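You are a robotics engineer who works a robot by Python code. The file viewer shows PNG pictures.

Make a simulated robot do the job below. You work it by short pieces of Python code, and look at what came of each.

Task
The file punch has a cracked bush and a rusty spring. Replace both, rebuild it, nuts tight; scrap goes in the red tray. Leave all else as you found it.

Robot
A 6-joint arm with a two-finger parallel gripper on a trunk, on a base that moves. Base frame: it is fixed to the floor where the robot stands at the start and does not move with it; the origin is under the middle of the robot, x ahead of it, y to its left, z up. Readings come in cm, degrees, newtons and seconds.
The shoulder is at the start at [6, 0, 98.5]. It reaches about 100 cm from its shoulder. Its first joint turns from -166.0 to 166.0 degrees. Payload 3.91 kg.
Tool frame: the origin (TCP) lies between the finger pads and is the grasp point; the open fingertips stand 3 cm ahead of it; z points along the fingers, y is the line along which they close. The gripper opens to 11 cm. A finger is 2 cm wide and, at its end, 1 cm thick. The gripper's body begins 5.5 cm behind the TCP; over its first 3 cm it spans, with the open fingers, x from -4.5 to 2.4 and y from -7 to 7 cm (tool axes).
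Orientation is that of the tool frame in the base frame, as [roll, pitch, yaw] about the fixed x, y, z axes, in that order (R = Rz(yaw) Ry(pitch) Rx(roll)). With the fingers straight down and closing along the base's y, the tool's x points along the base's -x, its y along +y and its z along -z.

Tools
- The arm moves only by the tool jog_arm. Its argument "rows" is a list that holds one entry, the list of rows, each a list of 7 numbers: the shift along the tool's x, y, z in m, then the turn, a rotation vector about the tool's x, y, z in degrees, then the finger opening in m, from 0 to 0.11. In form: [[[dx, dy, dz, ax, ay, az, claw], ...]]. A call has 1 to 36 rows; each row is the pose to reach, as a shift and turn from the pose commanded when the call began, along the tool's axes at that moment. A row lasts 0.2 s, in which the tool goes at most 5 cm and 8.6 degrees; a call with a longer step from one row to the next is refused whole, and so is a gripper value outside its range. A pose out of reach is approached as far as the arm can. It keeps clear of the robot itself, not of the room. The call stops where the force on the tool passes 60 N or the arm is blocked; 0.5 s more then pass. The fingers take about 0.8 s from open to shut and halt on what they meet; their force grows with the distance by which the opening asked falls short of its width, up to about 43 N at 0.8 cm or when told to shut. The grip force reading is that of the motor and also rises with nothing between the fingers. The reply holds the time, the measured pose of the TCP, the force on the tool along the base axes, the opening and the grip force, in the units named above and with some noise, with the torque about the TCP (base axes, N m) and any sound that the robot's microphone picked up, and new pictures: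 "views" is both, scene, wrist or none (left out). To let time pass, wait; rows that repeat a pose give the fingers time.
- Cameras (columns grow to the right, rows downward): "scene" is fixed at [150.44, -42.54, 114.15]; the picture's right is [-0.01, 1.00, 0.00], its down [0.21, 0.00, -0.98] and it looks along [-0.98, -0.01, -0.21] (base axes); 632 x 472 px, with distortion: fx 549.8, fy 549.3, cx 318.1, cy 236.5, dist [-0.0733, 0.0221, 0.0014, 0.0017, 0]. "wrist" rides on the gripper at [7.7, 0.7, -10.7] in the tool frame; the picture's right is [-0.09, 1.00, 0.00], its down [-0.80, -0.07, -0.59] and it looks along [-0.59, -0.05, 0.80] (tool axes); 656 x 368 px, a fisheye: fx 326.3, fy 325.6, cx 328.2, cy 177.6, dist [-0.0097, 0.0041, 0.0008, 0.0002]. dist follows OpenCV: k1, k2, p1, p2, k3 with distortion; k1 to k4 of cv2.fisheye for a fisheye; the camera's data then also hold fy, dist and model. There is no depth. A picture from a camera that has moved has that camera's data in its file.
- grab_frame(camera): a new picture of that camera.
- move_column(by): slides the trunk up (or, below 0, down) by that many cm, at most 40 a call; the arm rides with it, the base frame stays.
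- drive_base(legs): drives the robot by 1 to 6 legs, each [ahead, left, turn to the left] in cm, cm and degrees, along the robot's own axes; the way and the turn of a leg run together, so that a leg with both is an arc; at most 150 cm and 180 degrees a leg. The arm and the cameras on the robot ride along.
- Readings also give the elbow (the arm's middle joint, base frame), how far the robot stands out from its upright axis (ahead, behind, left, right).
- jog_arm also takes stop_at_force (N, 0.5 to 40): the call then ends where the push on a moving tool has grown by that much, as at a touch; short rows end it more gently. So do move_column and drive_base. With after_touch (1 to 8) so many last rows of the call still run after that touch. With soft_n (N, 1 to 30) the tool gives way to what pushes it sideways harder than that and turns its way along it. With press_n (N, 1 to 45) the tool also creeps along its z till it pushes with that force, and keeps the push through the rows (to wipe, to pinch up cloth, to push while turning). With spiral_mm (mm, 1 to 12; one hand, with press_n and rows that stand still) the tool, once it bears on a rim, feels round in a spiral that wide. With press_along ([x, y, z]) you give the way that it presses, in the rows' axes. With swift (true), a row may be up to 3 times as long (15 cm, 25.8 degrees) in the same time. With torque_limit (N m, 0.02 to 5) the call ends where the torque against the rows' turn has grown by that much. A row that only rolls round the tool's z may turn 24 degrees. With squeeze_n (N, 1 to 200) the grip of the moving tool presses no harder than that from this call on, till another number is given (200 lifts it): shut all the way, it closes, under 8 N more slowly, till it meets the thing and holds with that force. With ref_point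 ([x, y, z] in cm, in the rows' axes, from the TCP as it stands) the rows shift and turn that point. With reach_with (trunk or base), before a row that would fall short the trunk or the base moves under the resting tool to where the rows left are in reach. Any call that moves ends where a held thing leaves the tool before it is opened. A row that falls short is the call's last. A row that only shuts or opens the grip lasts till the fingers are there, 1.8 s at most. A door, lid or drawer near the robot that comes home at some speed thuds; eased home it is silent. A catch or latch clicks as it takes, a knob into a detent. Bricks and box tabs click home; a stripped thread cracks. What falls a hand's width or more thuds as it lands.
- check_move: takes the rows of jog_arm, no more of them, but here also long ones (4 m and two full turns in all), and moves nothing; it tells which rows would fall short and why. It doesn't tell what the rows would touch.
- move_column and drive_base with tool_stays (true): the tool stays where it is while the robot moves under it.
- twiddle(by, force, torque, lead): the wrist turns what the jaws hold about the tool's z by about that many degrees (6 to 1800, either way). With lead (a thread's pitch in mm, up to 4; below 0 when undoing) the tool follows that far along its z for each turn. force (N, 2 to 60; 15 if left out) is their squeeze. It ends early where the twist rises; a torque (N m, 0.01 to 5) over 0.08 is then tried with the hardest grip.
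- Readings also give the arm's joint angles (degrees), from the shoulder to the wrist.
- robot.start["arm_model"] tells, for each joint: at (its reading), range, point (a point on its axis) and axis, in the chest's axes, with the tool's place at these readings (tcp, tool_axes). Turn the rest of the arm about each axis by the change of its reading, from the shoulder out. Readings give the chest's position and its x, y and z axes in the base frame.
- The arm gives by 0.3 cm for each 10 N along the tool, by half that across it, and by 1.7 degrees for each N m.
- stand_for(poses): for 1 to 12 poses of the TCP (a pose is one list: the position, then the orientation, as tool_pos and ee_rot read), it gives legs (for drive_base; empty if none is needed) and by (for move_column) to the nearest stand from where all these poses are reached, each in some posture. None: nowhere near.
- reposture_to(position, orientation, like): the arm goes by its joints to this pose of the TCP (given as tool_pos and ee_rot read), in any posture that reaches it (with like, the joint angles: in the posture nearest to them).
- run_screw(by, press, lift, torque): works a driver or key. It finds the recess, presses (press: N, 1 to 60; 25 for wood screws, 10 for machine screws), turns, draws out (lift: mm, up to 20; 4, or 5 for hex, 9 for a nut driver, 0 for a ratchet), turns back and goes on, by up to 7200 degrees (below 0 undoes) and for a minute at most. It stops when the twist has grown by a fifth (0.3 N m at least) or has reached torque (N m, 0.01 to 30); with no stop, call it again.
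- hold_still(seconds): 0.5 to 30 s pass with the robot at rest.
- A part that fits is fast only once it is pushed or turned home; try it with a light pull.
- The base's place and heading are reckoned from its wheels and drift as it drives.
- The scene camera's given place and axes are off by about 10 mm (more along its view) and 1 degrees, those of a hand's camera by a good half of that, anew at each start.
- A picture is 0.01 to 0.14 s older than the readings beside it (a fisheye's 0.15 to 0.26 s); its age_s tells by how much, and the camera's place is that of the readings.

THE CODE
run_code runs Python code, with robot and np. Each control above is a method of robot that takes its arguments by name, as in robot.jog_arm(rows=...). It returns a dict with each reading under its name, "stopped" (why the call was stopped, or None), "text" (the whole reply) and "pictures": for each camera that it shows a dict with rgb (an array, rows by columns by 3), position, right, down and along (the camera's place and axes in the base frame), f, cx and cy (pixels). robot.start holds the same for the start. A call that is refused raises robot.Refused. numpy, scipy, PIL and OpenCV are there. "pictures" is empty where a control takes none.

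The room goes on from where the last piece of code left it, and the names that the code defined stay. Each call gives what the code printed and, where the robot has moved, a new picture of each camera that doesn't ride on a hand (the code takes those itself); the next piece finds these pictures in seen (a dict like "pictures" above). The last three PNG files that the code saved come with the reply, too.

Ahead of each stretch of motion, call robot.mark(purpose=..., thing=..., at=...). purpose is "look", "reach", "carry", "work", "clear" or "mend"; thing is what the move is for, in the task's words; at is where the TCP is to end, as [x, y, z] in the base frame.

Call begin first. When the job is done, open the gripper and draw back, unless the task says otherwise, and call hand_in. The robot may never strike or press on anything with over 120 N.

Request:
begin()

```text
The code runs in /workdir/runs/start0.
clock: 0.0
tool_pos: [37.8, -12.93, 109.88]
ee_rot: [-180.0, 0.0, 180.0]
force: [0.6, -0.2, -0.8]
moment: [0.0, -0.02, 0.0]
opening: 11.0
grip_force: 0.1
joint angles: [11.2, 5.6, 0.0, 94.8, 0.0, 79.6, -11.2]
elbow: [5.48, 0.17, 141.67]
trunk travel left (down, up): [-40.0, 14.0]
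robot x, y, heading: [0.09, 0.4, -0.3]
stands out: [43.2, 28.0, 28.0, 28.0]
chest position: [-0.08, 0.07, 98.5]
chest axes: [[1.0, 0.0, -0.0002], [0.0, 1.0, 0.0002], [0.0002, -0.0002, 1.0]]
at 0 s; pictures: scene
```

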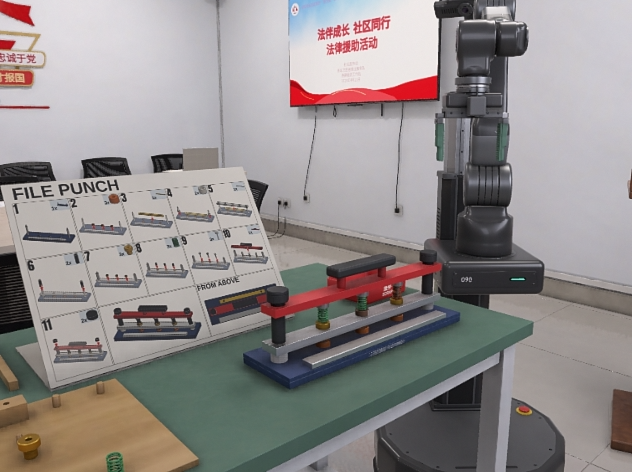

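```python
from PIL import Image
import cv2
print(robot.start.keys())
print(robot.start['arm_model'])
print({k:(v if k!='rgb' else v.shape) for k,v in robot.start['pictures']['scene'].items()})
def save(p,name,scale=1,crop=None):
    a=p['rgb'] if isinstance(p,dict) else p
    if crop: a=a[crop[1]:crop[3],crop[0]:crop[2]]
    if scale!=1: a=cv2.resize(a,None,fx=scale,fy=scale,interpolation=cv2.INTER_CUBIC)
    Image.fromarray(a).save(name)
r=robot.grab_frame(camera='wrist'); print(r['text']); pw=r['pictures']['wrist']
print({k:(v if k!='rgb' else v.shape) for k,v in pw.items()})
save(pw,'w.png',2)
fs=[robot.grab_frame(camera='scene')['pictures']['scene']['rgb'] for i in range(8)]
sc=np.mean(fs,0).astype(np.uint8)
save(sc,'s1.png',4,(0,150,300,400))
save(sc,'s2.png',4,(220,230,480,410))
```

```text
dict_keys(['stopped', 'text', 'clock', 'tool_pos', 'ee_rot', 'force', 'moment', 'opening', 'grip_force', 'joint angles', 'elbow', 'trunk travel left (down, up)', 'robot x, y, heading', 'stands out', 'chest position', 'chest axes', 'pictures', 'arm_model'])
{'at': [11.17, 5.59, 0.0, 94.79, 0.0, 79.63, -11.18], 'range': [[-164.0, 164.0], [-84.0, 118.0], [0.0, 0.0], [2.0, 152.0], [-164.0, 164.0], [-115.0, 115.0], [-172.0, 172.0]], 'point': [[5.98, 0.02, -17.99], [5.98, 0.02, 0.01], [7.21, -0.22, 12.85], [5.2, 0.19, 43.3], [15.43, -1.84, 36.3], [37.8, -12.89, 31.9], [37.8, -12.89, 24.9]], 'axis': [[0.0002, -0.0002, -1.0], [0.1938, 0.981, -0.0002], [0.0, 0.0, 0.0], [0.1938, 0.981, -0.0002], [0.965, -0.1906, -0.1799], [0.1938, 0.981, -0.0002], [0.0001, -0.0002, -1.0]], 'slides': [False, False, False, False, False, False, False], 'tcp': [37.8, -12.89, 11.4], 'tool_axes': [[-1.0, -0.0001, -0.0001], [-0.0001, 1.0, -0.0002], [0.0001, -0.0002, -1.0]]}
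{'position': array([150.44, -42.54, 114.15]), 'right': array([-0.0119,  0.9999,  0.    ]), 'down': array([ 0.2144,  0.0025, -0.9767]), 'along': array([-0.9767, -0.0116, -0.2144]), 'f': 549.8, 'cx': 318.1, 'cy': 236.5, 'fy': 549.3, 'dist': array([-0.0733,  0.0221,  0.0014,  0.0017,  0.    ]), 'model': 'radial', 'age_s': 0.069, 'rgb': (472, 632, 3)}
taken
{'position': array([ 30.3 , -12.08, 120.7 ]), 'right': array([8.760e-02, 9.961e-01, 2.000e-04]), 'down': array([ 0.8007, -0.0706,  0.5949]), 'along': array([ 0.5926, -0.0519, -0.8038]), 'f': 326.3, 'cx': 328.2, 'cy': 177.6, 'fy': 325.6, 'dist': array([-0.0097,  0.0041,  0.0008,  0.0002]), 'model': 'fisheye', 'age_s': 0.255, 'rgb': (368, 656, 3)}
at 0 s; pictures: w.png, s1.png, s2.png
```

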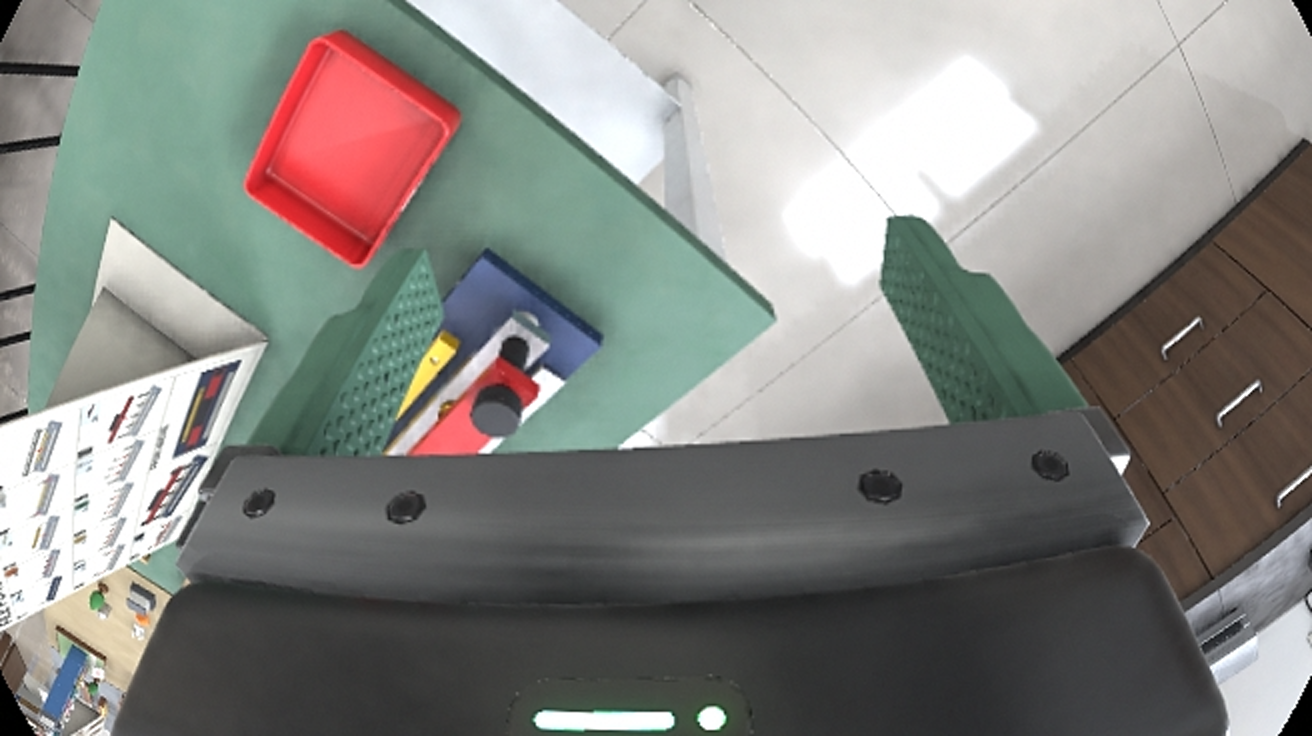

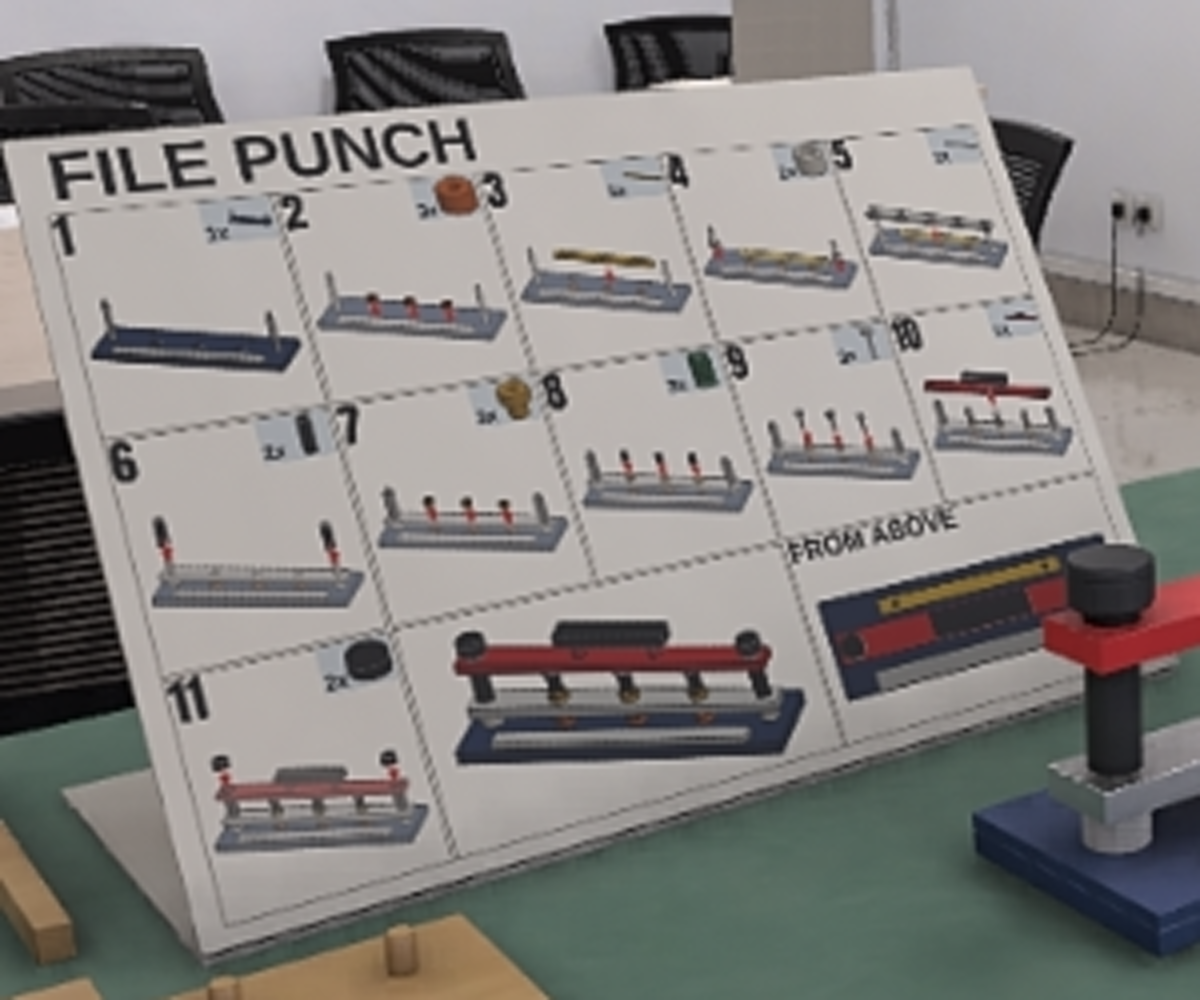

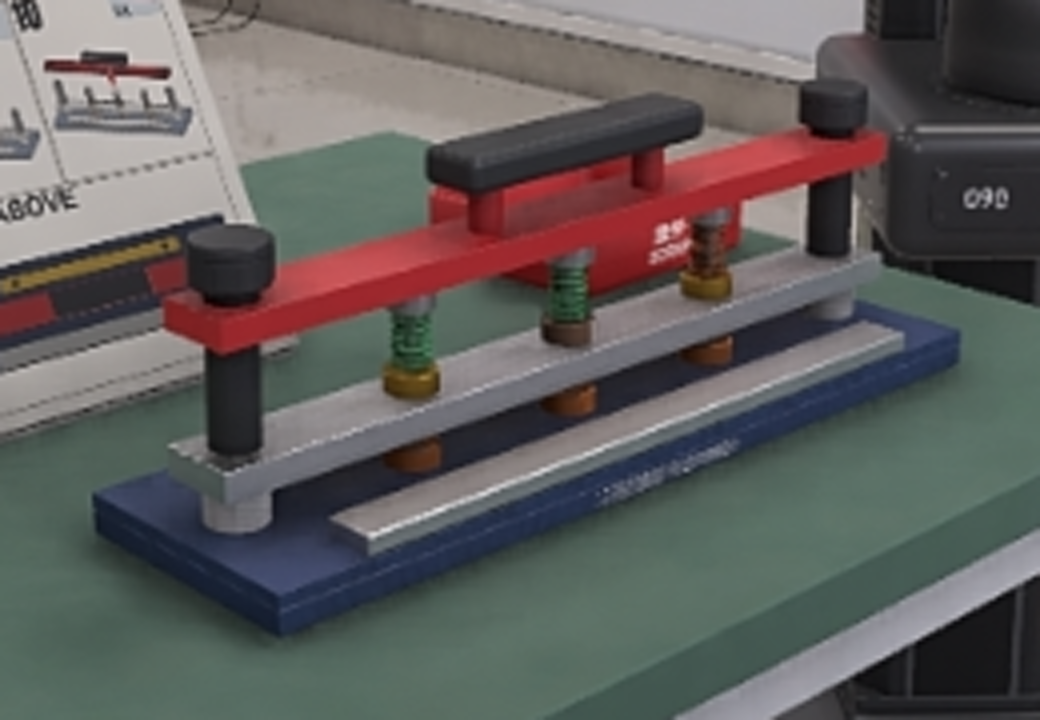

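```python
from scipy.spatial.transform import Rotation as Rot
from scipy.optimize import least_squares
np.set_printoptions(precision=2,suppress=True,linewidth=150)
def Kof(p): return np.array([[p['f'],0,p['cx']],[0,p['fy'],p['cy']],[0,0,1.]])
def Rof(p): return np.array([p['right'],p['down'],p['along']],float)
def ray(p,uv):
    uv=np.array(uv,float).reshape(-1,1,2)
    if p['model']=='fisheye':
        x=(uv[:,0,0]-p['cx'])/p['f']; y=(uv[:,0,1]-p['cy'])/p['fy']
        td=np.hypot(x,y); t=td.copy(); k=p['dist']
        for i in range(10): t=td/(1+k[0]*t**2+k[1]*t**4+k[2]*t**6+k[3]*t**8)
        s=np.sin(t)/np.maximum(td,1e-9)
        d=np.stack([x*s,y*s,np.cos(t)],1)
    else:
        n=cv2.undistortPoints(uv,Kof(p),np.array(p['dist'],float))[:,0]
        d=np.c_[n,np.ones(len(n))]; d/=np.linalg.norm(d,axis=1)[:,None]
    d=d@Rof(p)
    return d[0] if len(d)==1 else d
def proj(p,X):
    X=np.array(X,float).reshape(-1,3)
    c=(X-np.array(p['position']))@Rof(p).T
    if p['model']=='fisheye':
        r=np.hypot(c[:,0],c[:,1]); t=np.arctan2(r,c[:,2]); k=p['dist']
        td=t*(1+k[0]*t**2+k[1]*t**4+k[2]*t**6+k[3]*t**8)
        uv=np.c_[p['cx']+p['f']*td*c[:,0]/np.maximum(r,1e-9),p['cy']+p['fy']*td*c[:,1]/np.maximum(r,1e-9)]
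    else:
        uv=cv2.projectPoints(c,np.zeros(3),np.zeros(3),Kof(p),np.array(p['dist'],float))[0][:,0]
    return uv[0] if len(uv)==1 else uv
def onz(p,uv,z):
    d=ray(p,uv); o=np.array(p['position'])
    if d.ndim==1: return o+d*(z-o[2])/d[2]
    return o+d*((z-o[2])/d[:,2])[:,None]
def tri(obs):
    A=np.zeros((3,3));b=np.zeros(3)
    for p,uv in obs:
        d=ray(p,uv);M=np.eye(3)-np.outer(d,d);A+=M;b+=M@np.array(p['position'])
    X=np.linalg.solve(A,b)
    return X,[np.round(proj(p,X)-uv,1) for p,uv in obs]
ps=dict(robot.start['pictures']['scene']); ps['rgb']=sc
print('table corner',tri([(ps,(533,322)),(pw,(773/2,316/2))]))
print('nut far',tri([(ps,(220+833/4,230+88/4)),(pw,(495/2,411/2))]))
print('base corner',tri([(ps,(220+960/4,230+331/4)),(pw,(602/2,340/2))]))
save(sc,'s1.png',5,(0,340,240,472))
save(sc,'s2.png',8,(300,260,430,370))
save(pw,'w.png',5,(100,0,320,240))
```

```text
table corner (array([58.47, -5.37, 78.45]), [array([-0.3,  0. ]), array([0.3, 0.1])])
nut far (array([ 55.89, -24.31,  90.68]), [array([-0.9, -0.3]), array([ 1.3, -0.1])])
base corner (array([ 58.38, -18.6 ,  80.19]), [array([-0.5, -0.1]), array([0.6, 0. ])])
at 0 s; pictures: s1.png, s2.png, w.png
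```

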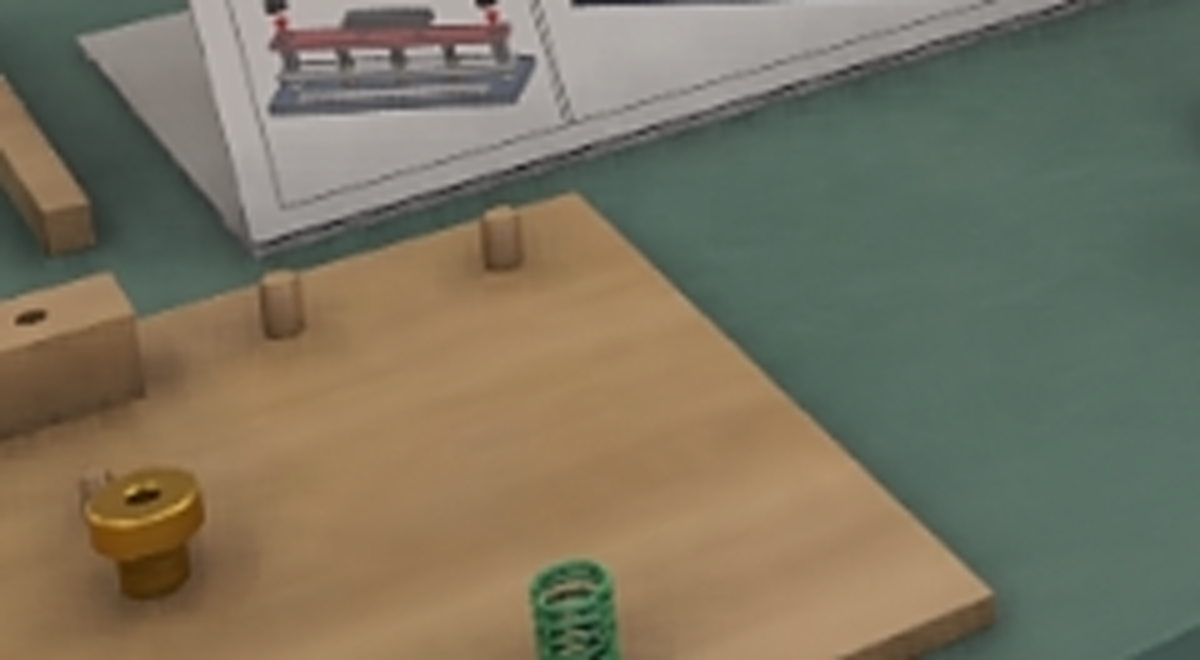

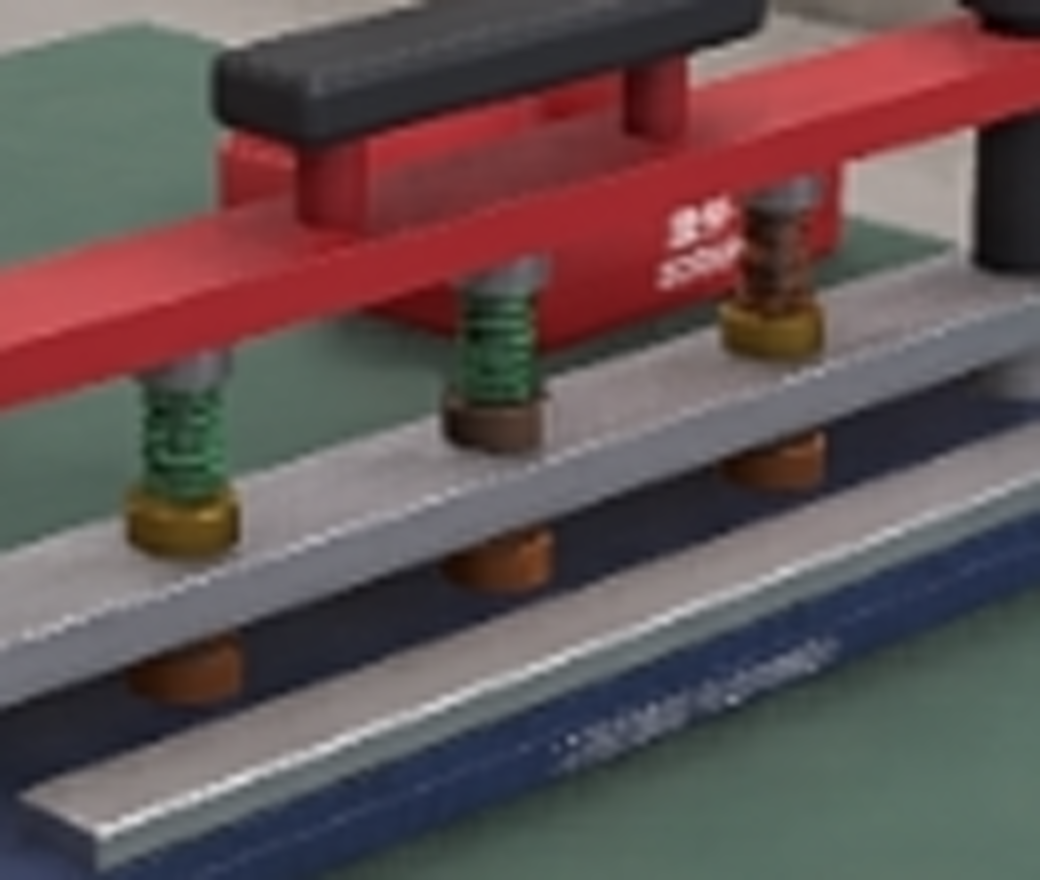

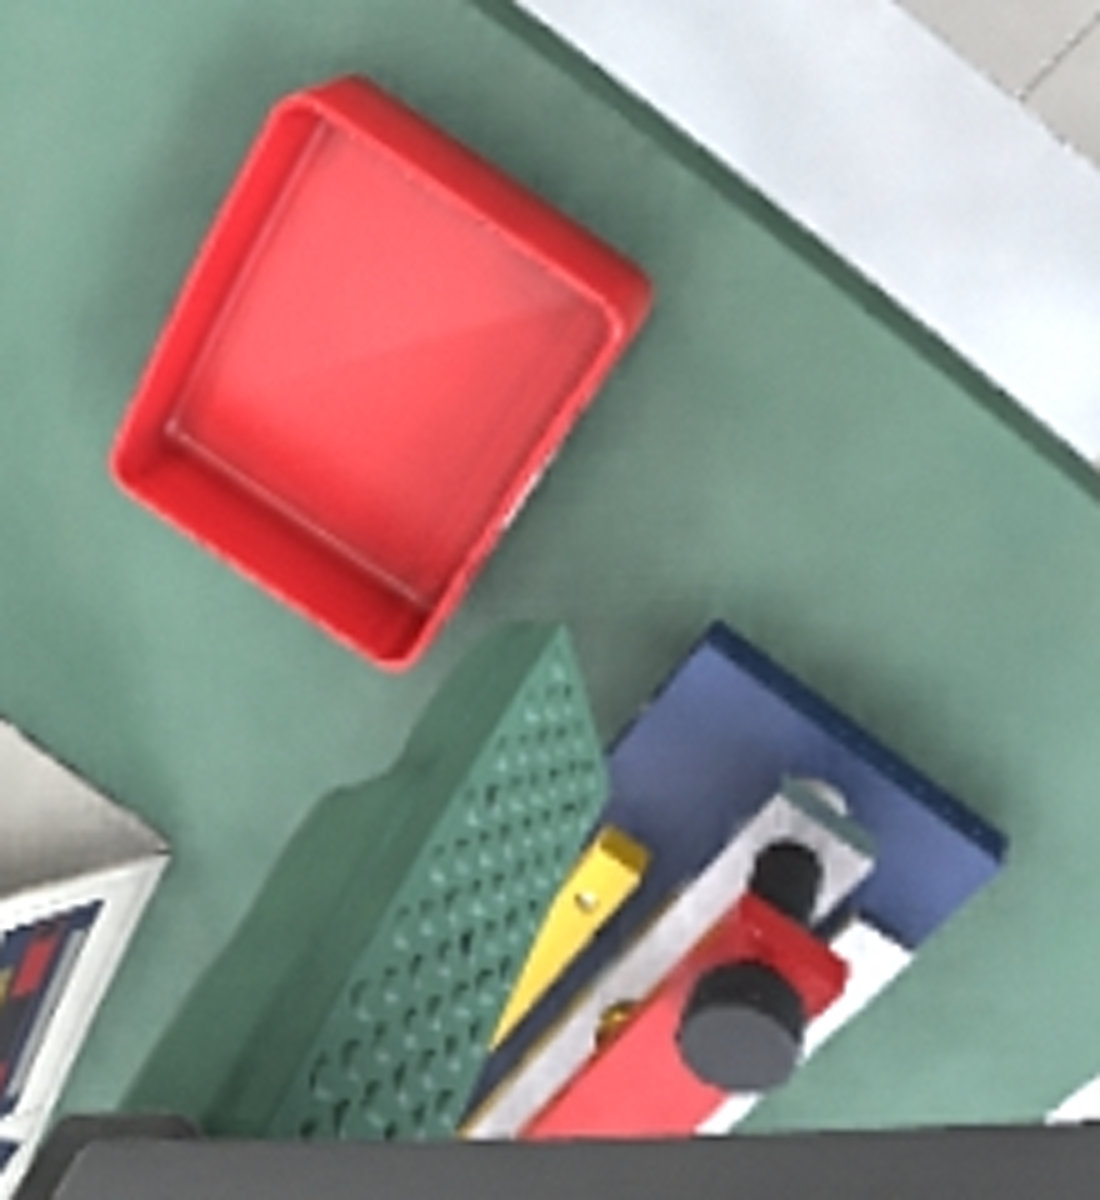

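```python
zt=78.5
def s2(x,y): return (220+x/4,230+y/4)
for n,uv,z in [('table corner',(533,322),zt),('table front edge',(258,471),zt),('table far corner',(318,263),zt),
 ('base c near',s2(281,600),80.2),('base c left',s2(95,497),80.2),('base c right',s2(960,331),80.2),
 ('nut near',s2(231,238),90.7),('nut far',s2(833,88),90.7),('handle',s2(565,125),91.5),
 ('board corner far',(115,378.6),79.5),('board corner near',(198.4,458.6),79.5),('peg1',(100.4,393),79.5),('peg2',(56.4,406.5),79.5),
 ('bush',(31,457),79.5),('spring top',(114.5,457),82),('card L',(51,391),zt),('card back',(16,348),zt),('rail',(14,390),zt),('block',(28,419),79.5)]:
    print(n,onz(ps,uv,z))
for n,uv,z in [('tray a',(100+300/5,100/5),83),('tray b',(100+620/5,325/5),83),('tray c',(100+400/5,670/5),83),('tray d',(100+115/5,470/5),83),('card R',(266/2,343/2),zt),('card back',(113/2,220/2),zt),('edge',(403/2,0),zt)]:
    print(n,onz(pw,uv,z))
print(tri([(ps,(300+222/8,260+152/8)),(pw,(100+115/5,470/5))]))
```

```text
table corner [58.59 -5.37 78.5 ]
table front edge [101.   -49.35  78.5 ]
table far corner [ 18.71 -44.13  78.5 ]
base c near [ 84.08 -47.01  80.2 ]
base c left [ 76.17 -54.29  80.2 ]
base c right [ 58.44 -18.53  80.2 ]
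nut near [ 77.89 -48.98  90.7 ]
nut far [ 56.14 -24.21  90.7 ]
handle [ 65.59 -36.67  91.5 ]
board corner far [ 83.   -70.98  79.5 ]
board corner near [100.5  -55.61  79.5 ]
peg1 [ 87.04 -71.4   79.5 ]
peg2 [ 90.65 -75.55  79.5 ]
bush [100.99 -73.36  79.5 ]
spring top [104.16 -62.91  82.  ]
card L [ 84.96 -79.16  78.5 ]
card back [ 71.36 -91.69  78.5 ]
rail [ 84.94 -84.37  78.5 ]
block [ 93.66 -77.6   79.5 ]
tray a [ 32.48 -32.8   83.  ]
tray b [ 39.93 -25.67  83.  ]
tray c [ 48.64 -34.62  83.  ]
tray d [ 41.05 -41.84  83.  ]
card R [ 56.94 -49.9   78.5 ]
card back [ 41.91 -62.42  78.5 ]
edge [ 31.49 -28.6   78.5 ]
(array([ 41.45, -42.27,  81.59]), [array([-2.1, -1.6]), array([ 3.5, -0.8])])
at 0 s; pictures: none, as the robot has not moved
```

```python
def ortho(p,z,x0,x1,y0,y1,s,grid=None):
    xs=np.arange(x1,x0,-1/s); ys=np.arange(y1,y0,-1/s)
    X,Y=np.meshgrid(xs,ys,indexing='ij')
    P=np.c_[X.ravel(),Y.ravel(),np.full(X.size,z)]
    uv=proj(p,P); c=(P-p['position'])@np.array(p['along'])
    if p['model']!='fisheye':
        cc=(P-p['position'])@Rof(p).T
        uv[(c<=0)|(np.hypot(cc[:,0],cc[:,1])>c)]=-10
    uv=uv.reshape(X.shape+(2,)).astype(np.float32)
    im=cv2.remap(p['rgb'],uv[...,0],uv[...,1],cv2.INTER_CUBIC)
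    if grid:
        for x in np.arange(np.ceil(x0/grid)*grid,x1,grid):
            r_=int(round((x1-x)*s)); cv2.line(im,(0,r_),(12,r_),(255,255,0),1); cv2.putText(im,'%g'%x,(14,r_+4),0,0.4,(255,255,0),1)
            for y in np.arange(np.ceil(y0/grid)*grid,y1,grid):
                c_=int(round((y1-y)*s)); cv2.circle(im,(c_,r_),1,(255,0,255),-1)
        for y in np.arange(np.ceil(y0/grid)*grid,y1,grid):
            c_=int(round((y1-y)*s)); cv2.putText(im,'%g'%y,(c_-10,12),0,0.4,(255,255,0),1)
    return im
Image.fromarray(ortho(pw,0,-30,220,-80,200,3.5,20)).save('f.png')
Image.fromarray(ortho(ps,0,-200,20,-80,150,3.5,20)).save('f2.png')
save(pw,'w.png',5,(0,170,140,368))
```

```text
at 0 s; pictures: f.png, f2.png, w.png
```

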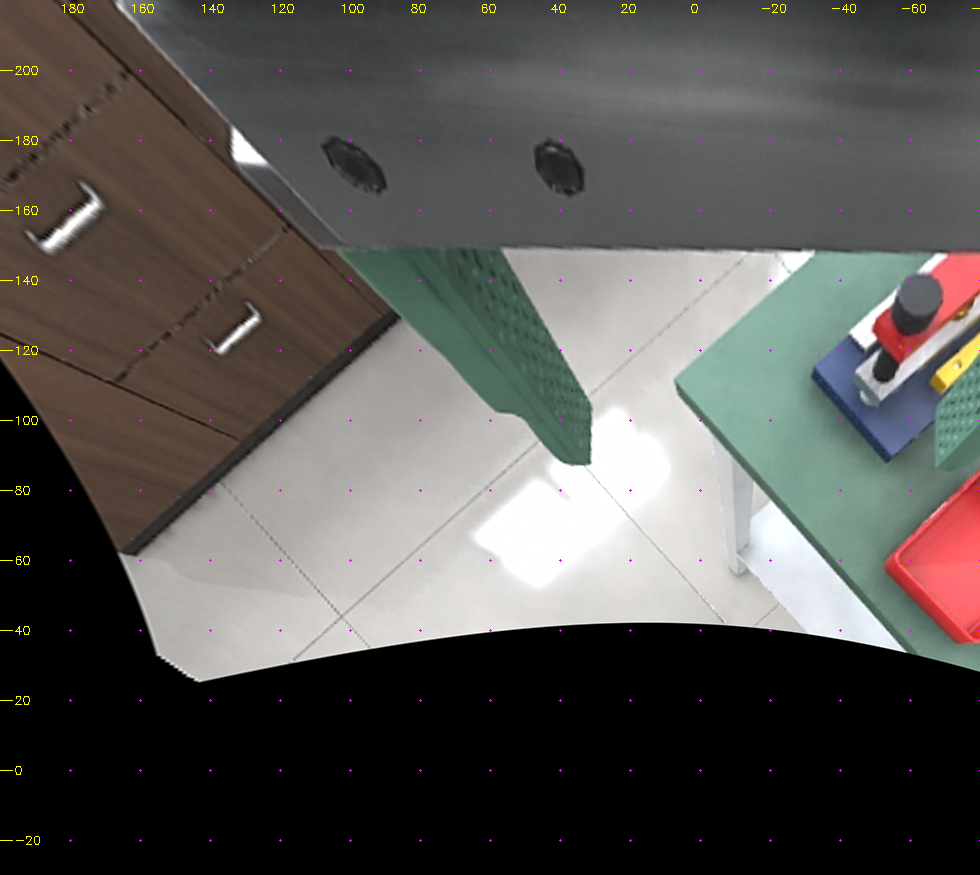

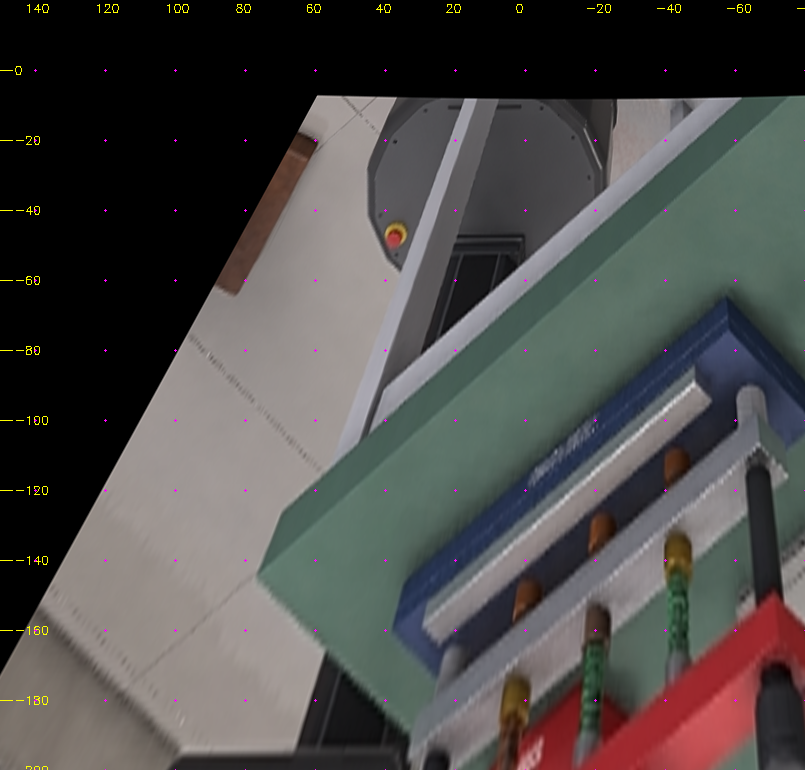

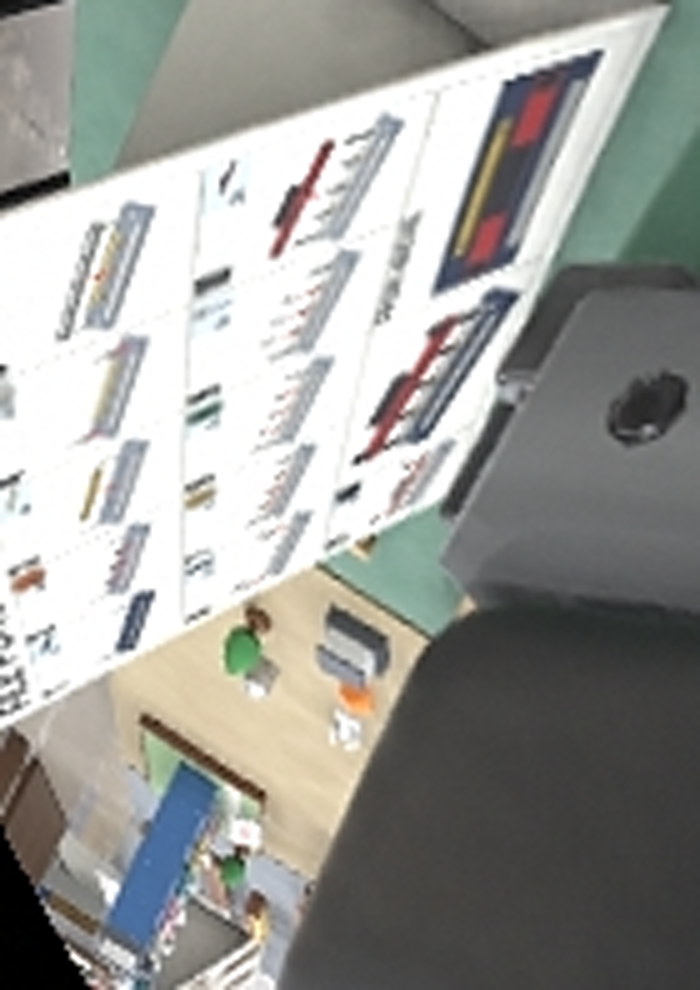

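```python
C0=np.array([58.6,-5.4]); U=np.array([0.694,-0.720]); N=np.array([0.720,0.694])
def R2(a): a=np.radians(a); return np.array([[np.cos(a),-np.sin(a)],[np.sin(a),np.cos(a)]])
goal=C0+50*U+35*N; st=np.array([0.09,0.4]); th=-135.7
v=R2(-th/2+0.3)@(goal-st)/np.sinc(th/2/180)
print(goal,v)
for t in np.linspace(0.05,1,10):
    p=st+R2(th*t/2-0.3)@v*t*np.sinc(th*t/2/180); q=p-C0
    print(round(t,2),p,round(q@U,1),round(q@N,1),round(np.linalg.norm(q),1))
tcp=goal+R2(-136)@np.array([37.8,-12.9])
robot.mark(purpose='reach',thing='file punch',at=[float(tcp[0]),float(tcp[1]),109.9])
leg=[float(v[0]/2),float(v[1]/2),th/2]
r=robot.drive_base(legs=[leg,leg]); print(r['text'])
pw1=robot.grab_frame(camera='wrist')['pictures']['wrist']; save(pw1,'w.png',2)
```

```text
[118.5  -17.11] [ 77.13 132.19]
0.05 [4.36 6.74] -46.4 -30.6 55.6
0.16 [15.66 18.23] -46.8 -14.5 49.0
0.26 [29.44 26.57] -43.3 1.2 43.3
0.37 [44.86 31.24] -35.9 15.5 39.1
0.47 [60.96 31.95] -25.3 27.6 37.4
0.58 [76.73 28.65] -11.9 36.7 38.6
0.68 [91.2  21.56] 3.2 42.2 42.3
0.79 [103.46  11.1 ] 19.2 43.8 47.8
0.89 [112.75  -2.06] 35.2 41.3 54.3
1.0 [118.5  -17.11] 50.0 35.0 61.0
clock: 7.9
tool_pos: [84.57, -31.47, 109.96]
ee_rot: [-179.9, 0.0, 47.5]
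force: [0.3, 0.3, -0.4]
moment: [0.0, 0.03, -0.02]
opening: 11.0
grip_force: 0.1
joint angles: [11.2, 5.6, 0.0, 94.8, 0.0, 79.6, -11.2]
elbow: [116.0, -16.72, 141.86]
trunk travel left (down, up): [-40.0, 14.0]
robot x, y, heading: [119.47, -12.91, -132.4]
stands out: [43.2, 28.0, 28.0, 28.0]
chest position: [119.66, -12.46, 98.49]
chest axes: [[-0.6761, -0.7368, -0.0001], [0.7368, -0.6761, 0.0005], [-0.0004, 0.0003, 1.0]]
cut short: leg 1, 2
at 8 s; pictures: scene, w.png
```

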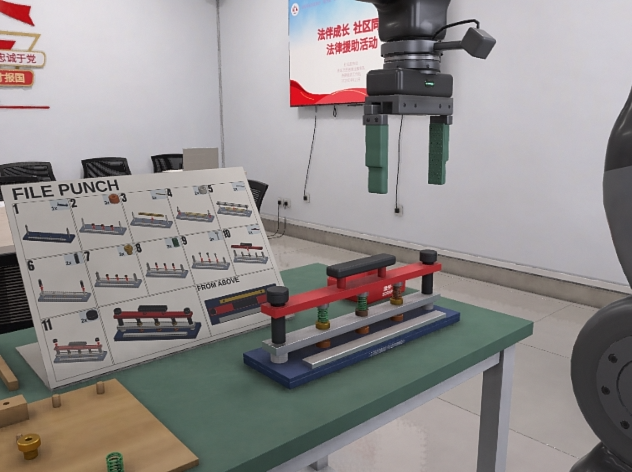

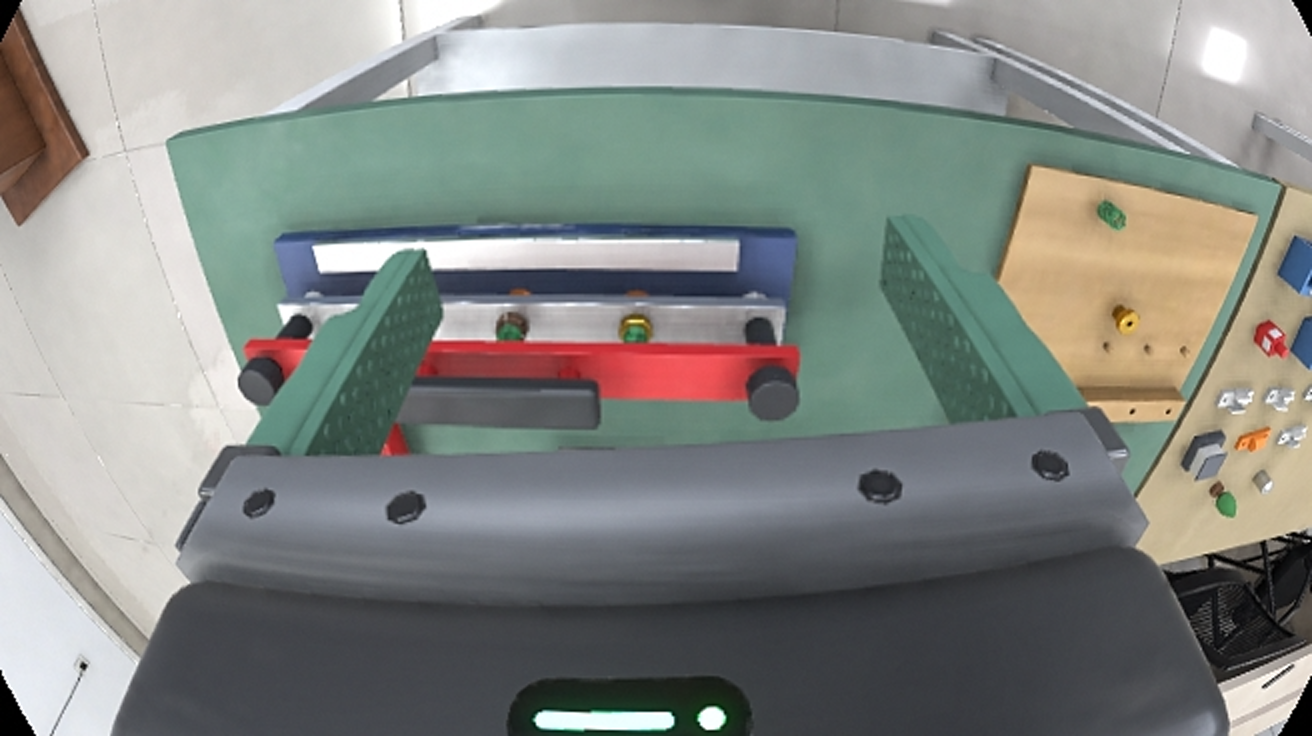

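```python
def grab(cam,n=4):
    ps_=[robot.grab_frame(camera=cam)['pictures'][cam] for i in range(n)]
    p=dict(ps_[-1]); p['rgb']=np.clip(np.mean([q['rgb'] for q in ps_],0)+0.5,0,255).astype(np.uint8)
    for k in ('position','right','down','along'): p[k]=np.mean([q[k] for q in ps_],0)
    return p
pw1=grab('wrist',6); ps1=grab('scene',6)
print({k:v for k,v in pw1.items() if k!='rgb'})
Image.fromarray(ortho(pw1,79.5,45,130,-100,0,10,5)).save('f.png')
save(pw1,'w.png',7,(490,70,656,230))
save(pw1,'w2.png',4,(110,100,420,230))
```

```text
{'position': array([ 90.36, -26.16, 120.66]), 'right': array([ 0.67, -0.74,  0.  ]), 'down': array([-0.59, -0.54,  0.59]), 'along': array([-0.44, -0.4 , -0.8 ]), 'f': 326.3, 'cx': 328.2, 'cy': 177.6, 'fy': 325.6, 'dist': array([-0.01,  0.  ,  0.  ,  0.  ]), 'model': 'fisheye', 'age_s': 0.242}
at 8 s; pictures: f.png, w.png, w2.png
```

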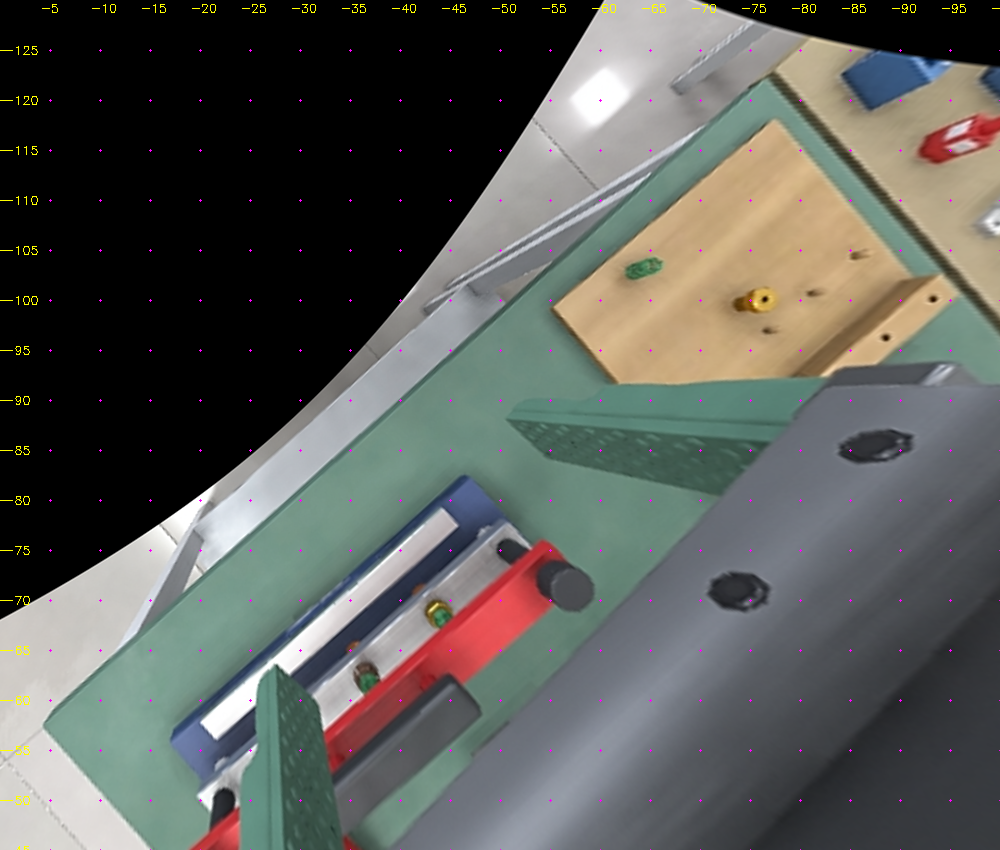

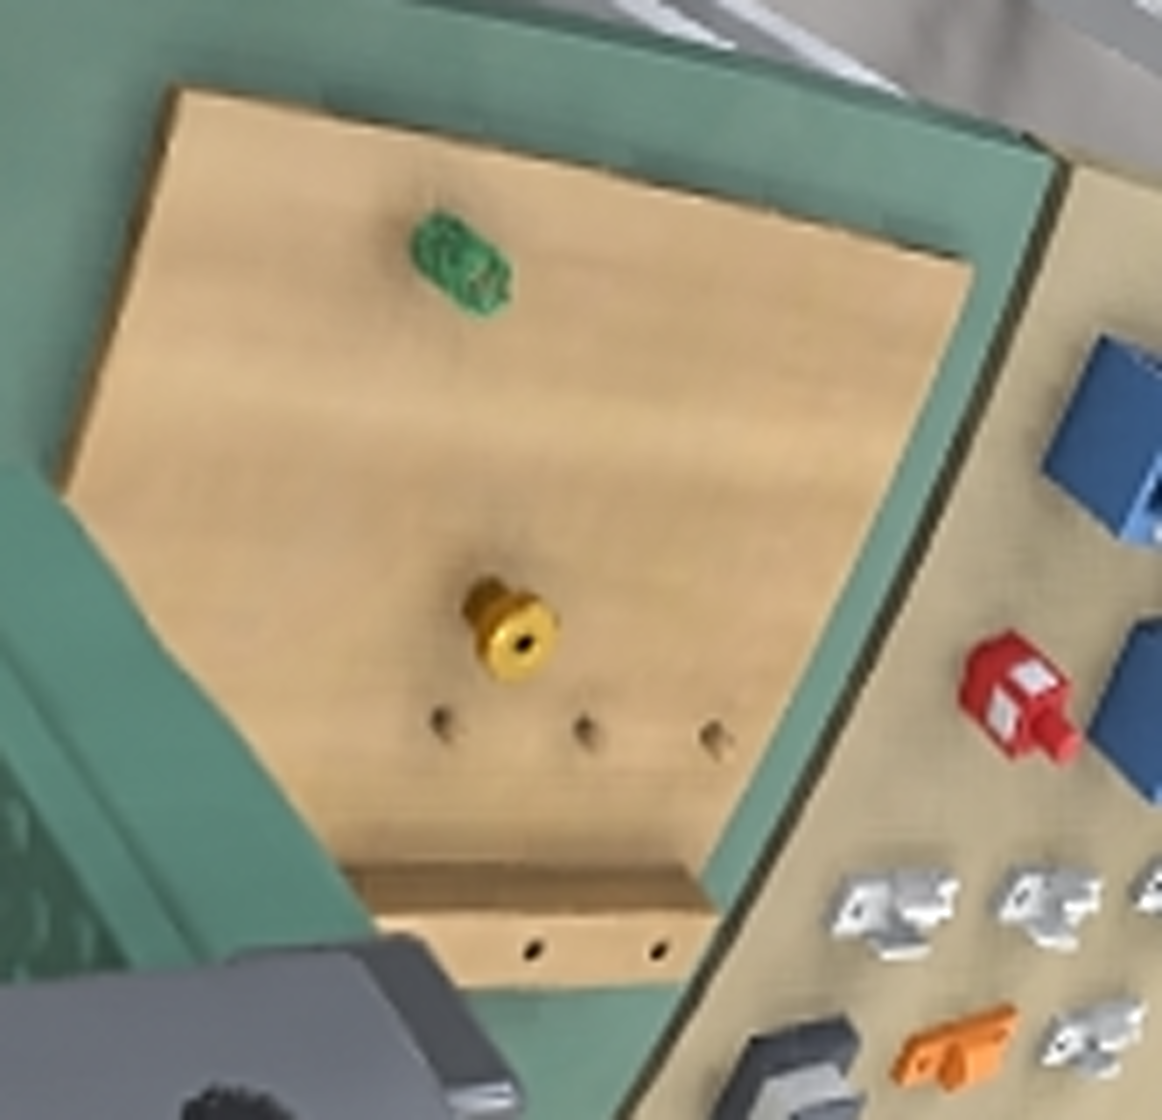

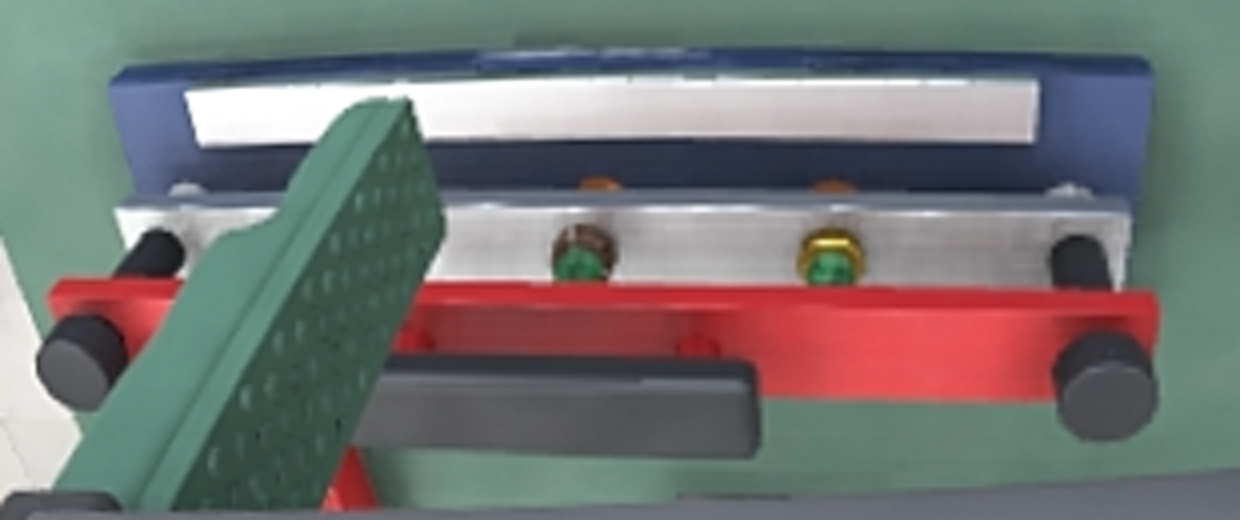

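```python
def Rof_e(e): return Rot.from_euler('xyz',e,degrees=True).as_matrix()
def pose(r): return np.array(r['tool_pos'],float),Rof_e(r['ee_rot'])
print(robot.grab_frame(camera='wrist').keys())
P1,R1=pose(r)
print(P1,R1)
np.set_printoptions(precision=3)
print('cam in tool',R1.T@(pw1['position']-P1), (Rof(pw1)@R1))
P0,R0=pose(robot.start)
print('cam in tool',R0.T@(pw['position']-P0), (Rof(pw)@R0))
def view(p,crop,scale,pts=(),name='v.png',col=(255,0,255),ticks=True):
    a=p['rgb'][crop[1]:crop[3],crop[0]:crop[2]]
    a=cv2.resize(a,None,fx=scale,fy=scale,interpolation=cv2.INTER_CUBIC).copy()
    for q in pts:
        x=(q[0]-crop[0]+0.5)*scale-0.5; y=(q[1]-crop[1]+0.5)*scale-0.5
        cv2.circle(a,(int(round(x)),int(round(y))),1 if len(pts)>40 else 2,col,-1)
    if name: Image.fromarray(a).save(name)
    return a
def unv(crop,scale,x,y): return (crop[0]+(x+0.5)/scale-0.5,crop[1]+(y+0.5)/scale-0.5)
tips=np.array([[sx,sy*y,3] for sx in(1,-1) for sy in (1,-1) for y in (5.5,6.5)])
view(ps1,(350,90,470,205),9,proj(ps1,P1+tips@R1.T),'a.png')
view(pw1,(150,100,260,235),8,proj(pw1,P1+tips@R1.T),'b.png')
view(pw1,(420,90,550,225),8,proj(pw1,P1+tips@R1.T),'c.png')
```

```text
dict_keys(['stopped', 'text', 'taken', 'pictures'])
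[ 84.57 -31.47 109.96] [[ 0.68  0.74 -0.  ]
 [ 0.74 -0.68  0.  ]
 [ 0.   -0.   -1.  ]]
cam in tool [  7.827   0.663 -10.701] [[-0.088  0.996 -0.003]
 [-0.801 -0.072 -0.594]
 [-0.592 -0.05   0.804]]
cam in tool [  7.5    0.85 -10.82] [[-0.088  0.996 -0.   ]
 [-0.801 -0.071 -0.595]
 [-0.593 -0.052  0.804]]
at 8 s; pictures: a.png, b.png, c.png
```

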